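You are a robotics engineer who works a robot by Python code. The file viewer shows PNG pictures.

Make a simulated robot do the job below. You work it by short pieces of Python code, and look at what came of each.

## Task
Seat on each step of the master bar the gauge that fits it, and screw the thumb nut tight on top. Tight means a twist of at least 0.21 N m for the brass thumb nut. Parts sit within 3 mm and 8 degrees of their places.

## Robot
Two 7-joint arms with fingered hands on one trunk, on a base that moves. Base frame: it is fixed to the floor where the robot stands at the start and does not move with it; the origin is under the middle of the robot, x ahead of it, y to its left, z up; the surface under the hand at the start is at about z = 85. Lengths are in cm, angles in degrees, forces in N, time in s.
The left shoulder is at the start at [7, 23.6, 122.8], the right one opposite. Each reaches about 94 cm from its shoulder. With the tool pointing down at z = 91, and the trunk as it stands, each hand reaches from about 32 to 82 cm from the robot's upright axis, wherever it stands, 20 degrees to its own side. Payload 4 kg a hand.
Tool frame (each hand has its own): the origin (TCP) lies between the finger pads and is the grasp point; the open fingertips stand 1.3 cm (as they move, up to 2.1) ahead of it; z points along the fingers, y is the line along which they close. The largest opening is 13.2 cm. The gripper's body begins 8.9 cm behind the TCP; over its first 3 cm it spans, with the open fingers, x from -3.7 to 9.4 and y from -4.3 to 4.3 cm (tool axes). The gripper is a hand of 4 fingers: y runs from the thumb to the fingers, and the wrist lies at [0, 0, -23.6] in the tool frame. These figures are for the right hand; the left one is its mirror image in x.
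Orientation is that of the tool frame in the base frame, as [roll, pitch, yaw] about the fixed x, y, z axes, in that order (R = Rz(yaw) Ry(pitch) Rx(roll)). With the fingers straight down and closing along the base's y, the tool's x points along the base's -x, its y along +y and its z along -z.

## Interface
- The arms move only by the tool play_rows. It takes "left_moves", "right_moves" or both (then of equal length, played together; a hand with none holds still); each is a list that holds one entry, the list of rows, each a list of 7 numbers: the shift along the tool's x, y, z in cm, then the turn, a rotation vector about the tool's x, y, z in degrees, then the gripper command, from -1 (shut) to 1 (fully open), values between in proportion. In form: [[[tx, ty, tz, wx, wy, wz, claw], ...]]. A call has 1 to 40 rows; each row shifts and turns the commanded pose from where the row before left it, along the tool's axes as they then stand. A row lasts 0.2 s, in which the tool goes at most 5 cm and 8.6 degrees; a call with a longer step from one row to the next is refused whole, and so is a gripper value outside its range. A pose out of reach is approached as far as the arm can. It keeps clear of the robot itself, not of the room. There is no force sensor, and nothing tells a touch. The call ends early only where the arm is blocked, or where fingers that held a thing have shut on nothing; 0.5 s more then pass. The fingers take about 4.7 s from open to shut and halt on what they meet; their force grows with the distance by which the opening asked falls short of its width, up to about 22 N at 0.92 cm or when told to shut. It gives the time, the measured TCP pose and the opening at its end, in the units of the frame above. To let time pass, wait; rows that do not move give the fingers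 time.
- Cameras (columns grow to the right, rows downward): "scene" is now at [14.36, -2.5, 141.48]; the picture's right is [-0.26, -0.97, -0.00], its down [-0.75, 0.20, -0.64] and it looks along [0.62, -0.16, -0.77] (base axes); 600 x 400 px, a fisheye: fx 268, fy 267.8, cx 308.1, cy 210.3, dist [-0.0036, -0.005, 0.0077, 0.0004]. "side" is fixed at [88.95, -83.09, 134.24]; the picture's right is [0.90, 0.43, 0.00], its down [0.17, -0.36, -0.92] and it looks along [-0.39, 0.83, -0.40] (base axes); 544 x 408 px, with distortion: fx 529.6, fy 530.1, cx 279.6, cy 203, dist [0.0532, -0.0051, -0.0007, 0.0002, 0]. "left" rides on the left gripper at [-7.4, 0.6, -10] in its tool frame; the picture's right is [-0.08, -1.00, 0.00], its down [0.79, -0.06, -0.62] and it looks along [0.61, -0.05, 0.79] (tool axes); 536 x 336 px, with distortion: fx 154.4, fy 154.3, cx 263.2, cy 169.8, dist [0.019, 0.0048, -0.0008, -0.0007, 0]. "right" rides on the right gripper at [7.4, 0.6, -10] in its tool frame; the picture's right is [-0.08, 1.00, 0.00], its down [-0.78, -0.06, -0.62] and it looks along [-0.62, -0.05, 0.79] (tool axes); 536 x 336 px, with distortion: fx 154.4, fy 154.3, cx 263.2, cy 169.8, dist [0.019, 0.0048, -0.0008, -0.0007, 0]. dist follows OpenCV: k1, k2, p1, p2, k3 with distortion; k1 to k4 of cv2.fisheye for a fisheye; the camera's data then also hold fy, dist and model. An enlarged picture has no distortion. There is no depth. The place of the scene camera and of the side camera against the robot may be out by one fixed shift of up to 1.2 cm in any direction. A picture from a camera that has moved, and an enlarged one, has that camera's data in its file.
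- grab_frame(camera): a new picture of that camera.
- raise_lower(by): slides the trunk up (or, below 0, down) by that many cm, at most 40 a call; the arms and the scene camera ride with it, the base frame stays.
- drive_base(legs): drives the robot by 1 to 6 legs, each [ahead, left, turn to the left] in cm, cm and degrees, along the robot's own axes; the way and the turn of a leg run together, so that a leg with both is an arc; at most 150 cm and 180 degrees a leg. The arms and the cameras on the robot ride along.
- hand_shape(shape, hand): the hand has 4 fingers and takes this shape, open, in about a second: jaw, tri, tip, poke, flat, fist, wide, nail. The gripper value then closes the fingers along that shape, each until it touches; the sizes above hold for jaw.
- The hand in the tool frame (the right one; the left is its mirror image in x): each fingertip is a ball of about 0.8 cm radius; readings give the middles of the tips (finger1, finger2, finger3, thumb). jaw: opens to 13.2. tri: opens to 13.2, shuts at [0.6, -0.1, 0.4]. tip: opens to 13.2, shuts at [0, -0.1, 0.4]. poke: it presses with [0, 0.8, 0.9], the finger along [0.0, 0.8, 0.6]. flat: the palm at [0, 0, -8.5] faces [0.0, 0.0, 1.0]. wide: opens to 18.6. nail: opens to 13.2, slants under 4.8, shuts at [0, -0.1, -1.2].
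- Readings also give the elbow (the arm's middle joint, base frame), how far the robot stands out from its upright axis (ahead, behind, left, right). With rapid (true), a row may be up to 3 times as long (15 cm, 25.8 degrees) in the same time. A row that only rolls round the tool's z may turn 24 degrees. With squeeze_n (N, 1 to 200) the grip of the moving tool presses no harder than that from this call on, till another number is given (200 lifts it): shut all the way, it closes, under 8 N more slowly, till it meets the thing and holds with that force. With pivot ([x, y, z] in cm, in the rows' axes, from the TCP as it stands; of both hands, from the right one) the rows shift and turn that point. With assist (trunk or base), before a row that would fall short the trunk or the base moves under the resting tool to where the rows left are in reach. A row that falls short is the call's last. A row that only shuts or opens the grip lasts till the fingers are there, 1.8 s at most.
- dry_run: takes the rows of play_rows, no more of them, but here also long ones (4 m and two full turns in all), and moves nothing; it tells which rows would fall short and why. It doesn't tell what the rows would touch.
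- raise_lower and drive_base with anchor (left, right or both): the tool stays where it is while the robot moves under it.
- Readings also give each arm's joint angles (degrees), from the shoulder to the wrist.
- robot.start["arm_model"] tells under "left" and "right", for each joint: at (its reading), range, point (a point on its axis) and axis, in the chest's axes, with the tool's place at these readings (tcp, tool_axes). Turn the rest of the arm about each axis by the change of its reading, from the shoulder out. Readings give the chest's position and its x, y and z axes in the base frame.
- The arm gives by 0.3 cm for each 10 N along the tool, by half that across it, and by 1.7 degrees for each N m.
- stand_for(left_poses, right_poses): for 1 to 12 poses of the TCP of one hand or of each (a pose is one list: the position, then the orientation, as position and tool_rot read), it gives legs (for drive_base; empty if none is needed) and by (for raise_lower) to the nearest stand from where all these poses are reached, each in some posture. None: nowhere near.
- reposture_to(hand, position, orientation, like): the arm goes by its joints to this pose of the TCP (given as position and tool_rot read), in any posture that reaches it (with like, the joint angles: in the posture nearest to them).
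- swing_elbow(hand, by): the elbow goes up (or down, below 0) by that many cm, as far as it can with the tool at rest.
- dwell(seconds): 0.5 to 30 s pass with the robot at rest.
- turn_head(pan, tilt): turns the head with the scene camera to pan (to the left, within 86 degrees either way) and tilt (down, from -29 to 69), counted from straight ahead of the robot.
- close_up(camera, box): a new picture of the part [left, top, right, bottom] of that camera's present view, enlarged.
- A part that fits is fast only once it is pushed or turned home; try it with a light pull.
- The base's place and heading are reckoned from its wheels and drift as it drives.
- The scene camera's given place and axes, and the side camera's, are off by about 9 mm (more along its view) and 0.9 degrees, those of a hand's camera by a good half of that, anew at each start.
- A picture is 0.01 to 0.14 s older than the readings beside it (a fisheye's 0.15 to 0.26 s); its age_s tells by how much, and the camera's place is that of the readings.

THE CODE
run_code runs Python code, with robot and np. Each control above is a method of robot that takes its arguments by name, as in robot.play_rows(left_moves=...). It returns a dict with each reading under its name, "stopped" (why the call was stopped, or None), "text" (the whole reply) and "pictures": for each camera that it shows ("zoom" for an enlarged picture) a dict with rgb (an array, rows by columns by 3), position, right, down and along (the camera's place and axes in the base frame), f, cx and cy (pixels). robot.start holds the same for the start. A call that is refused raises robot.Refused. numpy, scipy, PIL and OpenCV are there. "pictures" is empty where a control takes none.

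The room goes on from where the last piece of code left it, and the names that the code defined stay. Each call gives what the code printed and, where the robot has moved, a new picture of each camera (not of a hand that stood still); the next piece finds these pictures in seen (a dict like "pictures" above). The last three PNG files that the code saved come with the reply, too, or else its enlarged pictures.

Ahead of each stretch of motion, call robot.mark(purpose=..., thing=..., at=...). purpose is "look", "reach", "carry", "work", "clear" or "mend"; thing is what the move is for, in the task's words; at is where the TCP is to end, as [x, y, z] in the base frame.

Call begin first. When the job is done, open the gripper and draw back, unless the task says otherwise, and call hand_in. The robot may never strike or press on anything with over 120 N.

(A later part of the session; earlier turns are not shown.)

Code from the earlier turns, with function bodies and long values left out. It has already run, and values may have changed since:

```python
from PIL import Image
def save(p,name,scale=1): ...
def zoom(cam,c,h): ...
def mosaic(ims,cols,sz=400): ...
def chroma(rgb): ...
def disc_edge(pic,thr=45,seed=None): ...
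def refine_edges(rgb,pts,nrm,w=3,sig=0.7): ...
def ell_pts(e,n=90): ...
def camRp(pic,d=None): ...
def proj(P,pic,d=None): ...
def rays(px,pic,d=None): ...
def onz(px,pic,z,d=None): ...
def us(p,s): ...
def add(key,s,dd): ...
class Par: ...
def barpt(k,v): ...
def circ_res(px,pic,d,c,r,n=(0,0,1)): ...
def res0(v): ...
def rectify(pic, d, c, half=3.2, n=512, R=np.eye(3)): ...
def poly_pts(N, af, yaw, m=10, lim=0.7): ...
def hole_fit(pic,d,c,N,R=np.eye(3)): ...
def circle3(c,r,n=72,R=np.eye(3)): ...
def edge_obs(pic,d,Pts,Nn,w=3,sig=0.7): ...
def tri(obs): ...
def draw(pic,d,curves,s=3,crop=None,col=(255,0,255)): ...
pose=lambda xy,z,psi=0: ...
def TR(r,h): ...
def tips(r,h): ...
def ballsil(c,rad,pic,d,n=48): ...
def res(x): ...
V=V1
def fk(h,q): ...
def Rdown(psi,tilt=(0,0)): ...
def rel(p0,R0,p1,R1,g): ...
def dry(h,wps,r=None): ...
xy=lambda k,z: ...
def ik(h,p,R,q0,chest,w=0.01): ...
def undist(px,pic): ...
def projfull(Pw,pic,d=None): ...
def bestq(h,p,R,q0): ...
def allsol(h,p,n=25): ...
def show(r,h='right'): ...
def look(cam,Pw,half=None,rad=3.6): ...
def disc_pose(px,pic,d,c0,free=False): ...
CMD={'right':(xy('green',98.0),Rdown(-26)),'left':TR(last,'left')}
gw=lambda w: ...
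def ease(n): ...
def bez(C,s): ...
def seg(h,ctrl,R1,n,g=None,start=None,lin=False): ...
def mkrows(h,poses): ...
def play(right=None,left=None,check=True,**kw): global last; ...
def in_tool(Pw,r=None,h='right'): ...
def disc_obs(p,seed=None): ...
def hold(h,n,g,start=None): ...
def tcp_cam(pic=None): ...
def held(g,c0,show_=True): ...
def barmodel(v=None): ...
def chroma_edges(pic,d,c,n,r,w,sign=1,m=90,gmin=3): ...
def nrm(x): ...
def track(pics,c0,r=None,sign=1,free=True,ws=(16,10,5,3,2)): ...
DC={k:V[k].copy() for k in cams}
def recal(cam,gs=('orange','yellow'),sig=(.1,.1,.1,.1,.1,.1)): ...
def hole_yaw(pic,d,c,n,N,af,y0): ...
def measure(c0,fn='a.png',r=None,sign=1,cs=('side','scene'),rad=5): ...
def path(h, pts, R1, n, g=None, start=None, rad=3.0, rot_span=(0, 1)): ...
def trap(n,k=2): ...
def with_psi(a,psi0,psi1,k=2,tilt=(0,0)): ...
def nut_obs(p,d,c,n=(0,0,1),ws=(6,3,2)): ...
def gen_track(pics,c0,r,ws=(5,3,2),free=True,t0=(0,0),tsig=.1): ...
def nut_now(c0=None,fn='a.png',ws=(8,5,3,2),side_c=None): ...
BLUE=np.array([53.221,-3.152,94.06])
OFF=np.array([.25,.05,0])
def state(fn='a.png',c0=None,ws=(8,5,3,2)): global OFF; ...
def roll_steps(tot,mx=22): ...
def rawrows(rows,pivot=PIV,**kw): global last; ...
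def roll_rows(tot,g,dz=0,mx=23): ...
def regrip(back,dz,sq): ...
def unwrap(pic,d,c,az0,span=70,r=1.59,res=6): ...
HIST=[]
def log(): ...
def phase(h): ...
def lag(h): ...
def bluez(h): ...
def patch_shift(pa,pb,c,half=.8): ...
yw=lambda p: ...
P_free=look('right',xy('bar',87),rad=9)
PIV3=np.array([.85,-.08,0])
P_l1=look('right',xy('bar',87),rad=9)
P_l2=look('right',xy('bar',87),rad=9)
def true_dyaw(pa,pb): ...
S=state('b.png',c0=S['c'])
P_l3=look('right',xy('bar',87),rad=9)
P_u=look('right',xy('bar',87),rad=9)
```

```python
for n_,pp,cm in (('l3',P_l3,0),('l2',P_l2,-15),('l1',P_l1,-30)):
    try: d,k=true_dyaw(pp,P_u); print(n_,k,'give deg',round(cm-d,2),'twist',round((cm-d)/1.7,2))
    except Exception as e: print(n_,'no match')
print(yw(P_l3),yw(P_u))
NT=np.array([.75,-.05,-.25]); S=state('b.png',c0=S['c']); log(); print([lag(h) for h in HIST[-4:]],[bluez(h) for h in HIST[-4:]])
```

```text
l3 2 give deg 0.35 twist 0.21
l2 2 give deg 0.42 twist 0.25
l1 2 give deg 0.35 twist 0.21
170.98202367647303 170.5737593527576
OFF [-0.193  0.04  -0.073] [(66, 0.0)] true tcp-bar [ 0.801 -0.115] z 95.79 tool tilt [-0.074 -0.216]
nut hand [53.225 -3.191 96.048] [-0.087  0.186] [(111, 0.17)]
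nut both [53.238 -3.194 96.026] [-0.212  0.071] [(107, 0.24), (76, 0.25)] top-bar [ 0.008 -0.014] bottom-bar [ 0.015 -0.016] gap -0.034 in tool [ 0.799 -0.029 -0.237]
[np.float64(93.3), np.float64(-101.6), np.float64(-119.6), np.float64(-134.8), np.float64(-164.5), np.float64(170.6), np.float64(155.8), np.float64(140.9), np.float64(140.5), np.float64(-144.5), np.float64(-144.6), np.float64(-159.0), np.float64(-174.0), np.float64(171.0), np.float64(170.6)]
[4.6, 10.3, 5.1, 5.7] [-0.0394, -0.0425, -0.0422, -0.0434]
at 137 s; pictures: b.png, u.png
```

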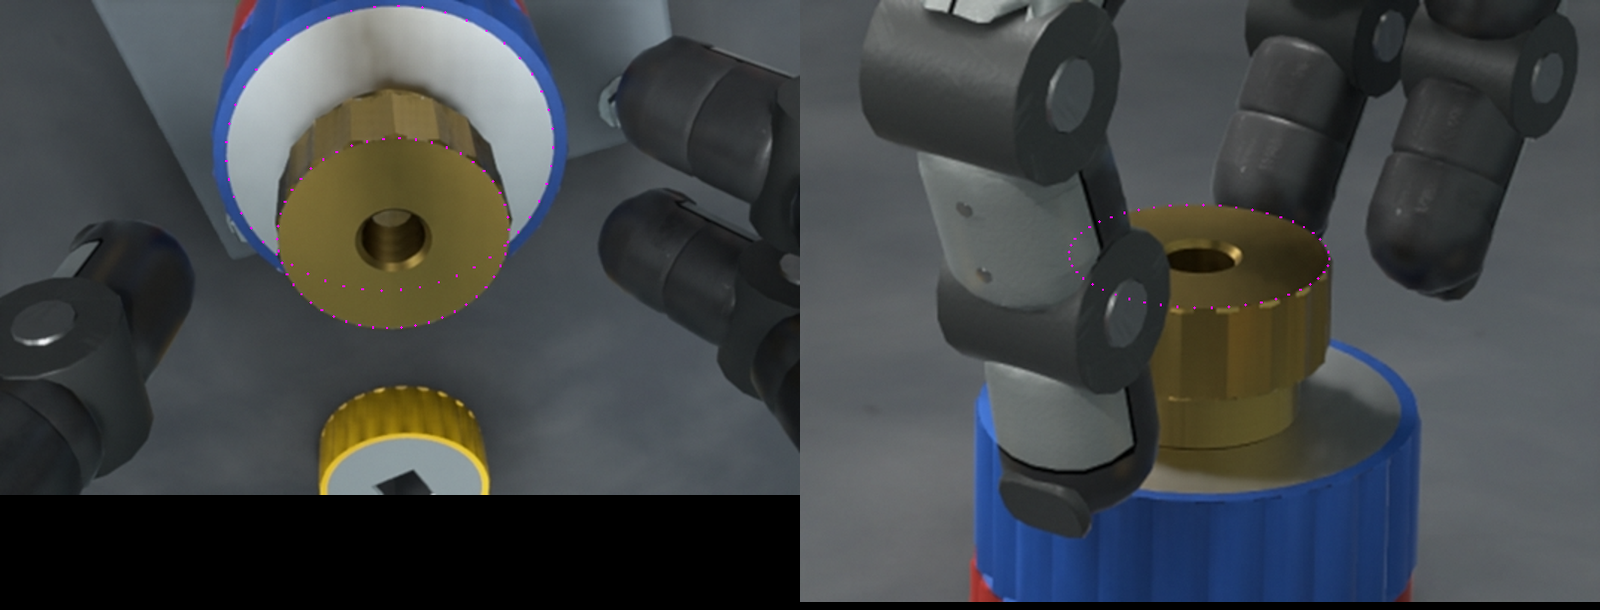

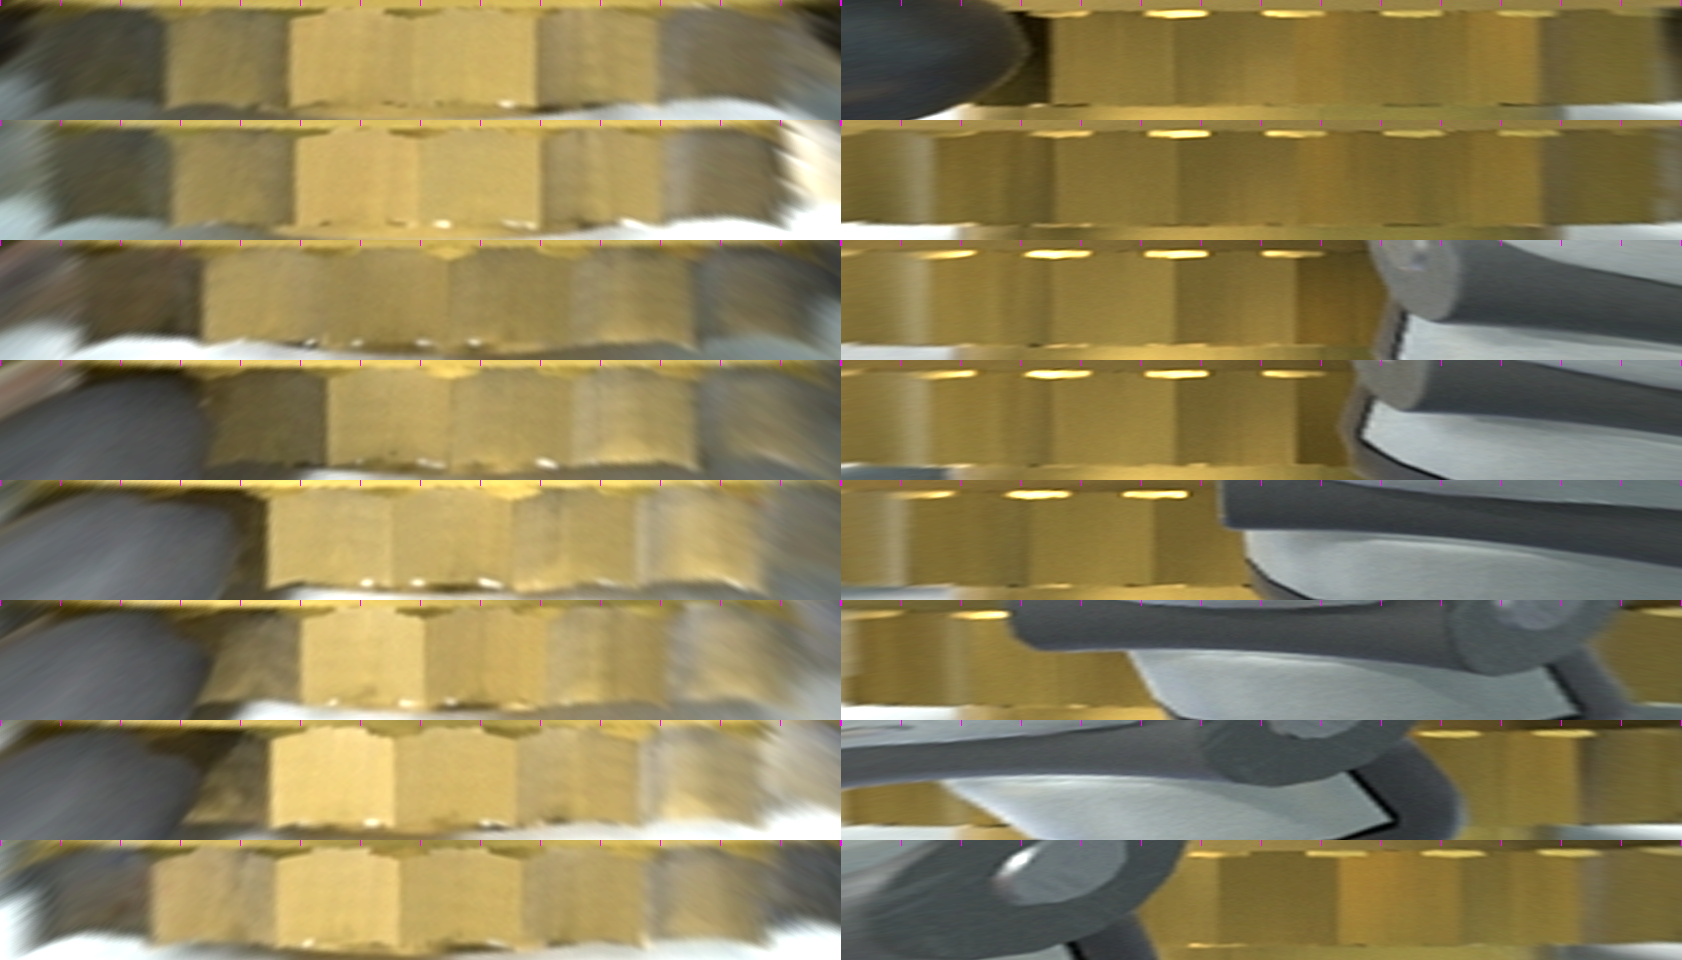

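```python
p0=CMD['right'][0]
play(right=path('right',[[*p0[:2],103],[54,-12,108]],None,11,g=1.0,rad=4))
ims=[]
q=look('side',xy('bar',91.5),rad=6); ims.append(q['rgb']); q2=look('scene',xy('bar',92),rad=6); ims.append(q2['rgb'])
mosaic(ims,2,800).save('a.png')
p2=look('side',xy('bar',95.5),rad=3.5)
Image.fromarray(np.vstack([HIST[-1][2],unwrap(p2,DC['side'],S['c'],-66)])).save('u.png')
print('blue',track([(q,DC['side']),(q2,DC['scene'])],BLUE,ws=(5,3,2)))
for g in ('orange','yellow'):
    p=look('scene',xy(g,V['zt'])); 
    try: print(g,track([(p,DC['scene']),(look('side',xy(g,V['zt'])),DC['side'])][:1 if g=='orange' else 2],xy(g,V['zt']),free=False,ws=(5,3))[0]-xy(g,V['zt']))
    except Exception as e: print(g,e)
```

```text
t 139.5 stopped None pos [53.98, -11.85, 108.02] rot [179.7, -0.1, 170.5] w 13.13 
 tips [[2.3, 7.34, 0.62], [0.01, 7.36, 0.52], [-2.31, 10.16, -1.17], [0.06, -7.55, 0.31]] 
 q [130.0, 18.9, -100.4, 122.5, -70.8, 33.0, 115.3] chest [16.43, -8.96, 122.97] base [15.7, -9.21, -0.2]
 cmd [ 54. -12. 108.] [180.   0. 170.]
blue (array([53.231, -3.17 , 94.035]), array([-0.127, -0.024]), [(69, 0.02), (78, 0.02)])
orange [ 0.007  0.009 -0.008]
yellow [ 0.006 -0.042  0.023]
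at 140 s; pictures: scene, right, side, a.png, u.png
```

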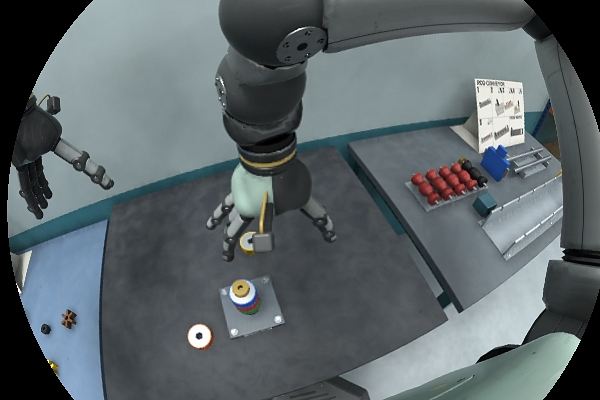

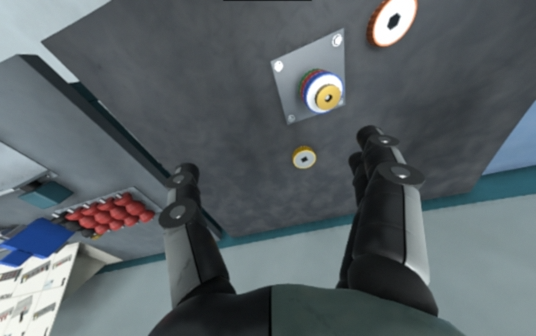

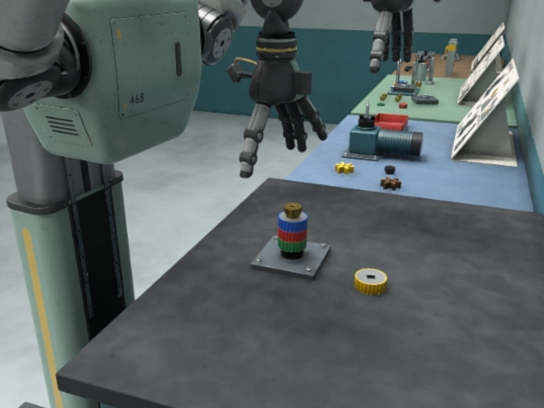

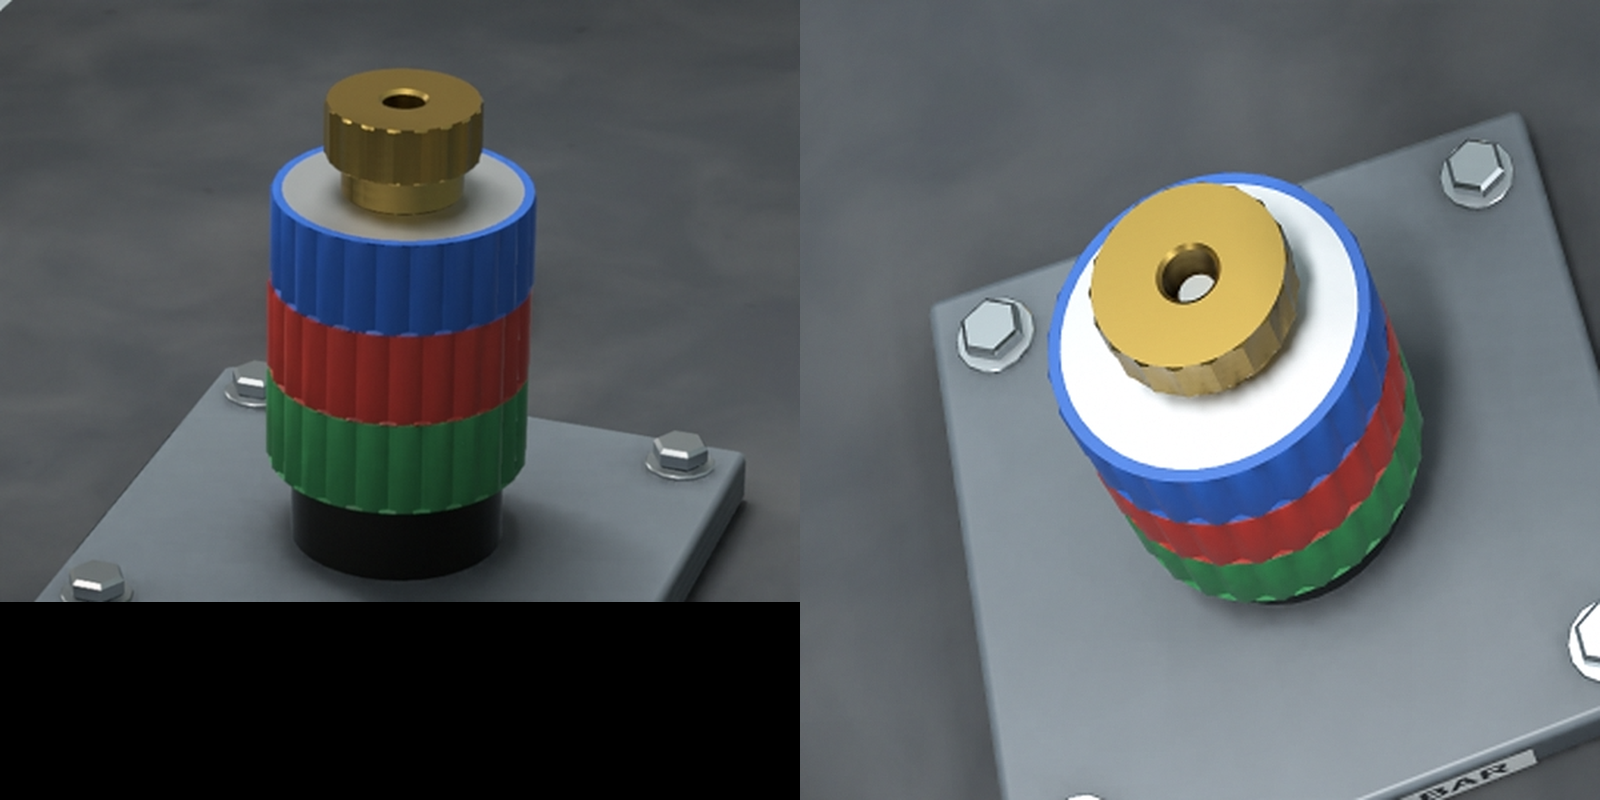

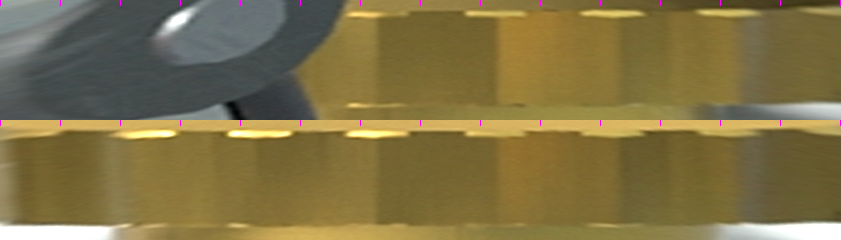

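Request:
hand_in()

```text
Handed in.
```

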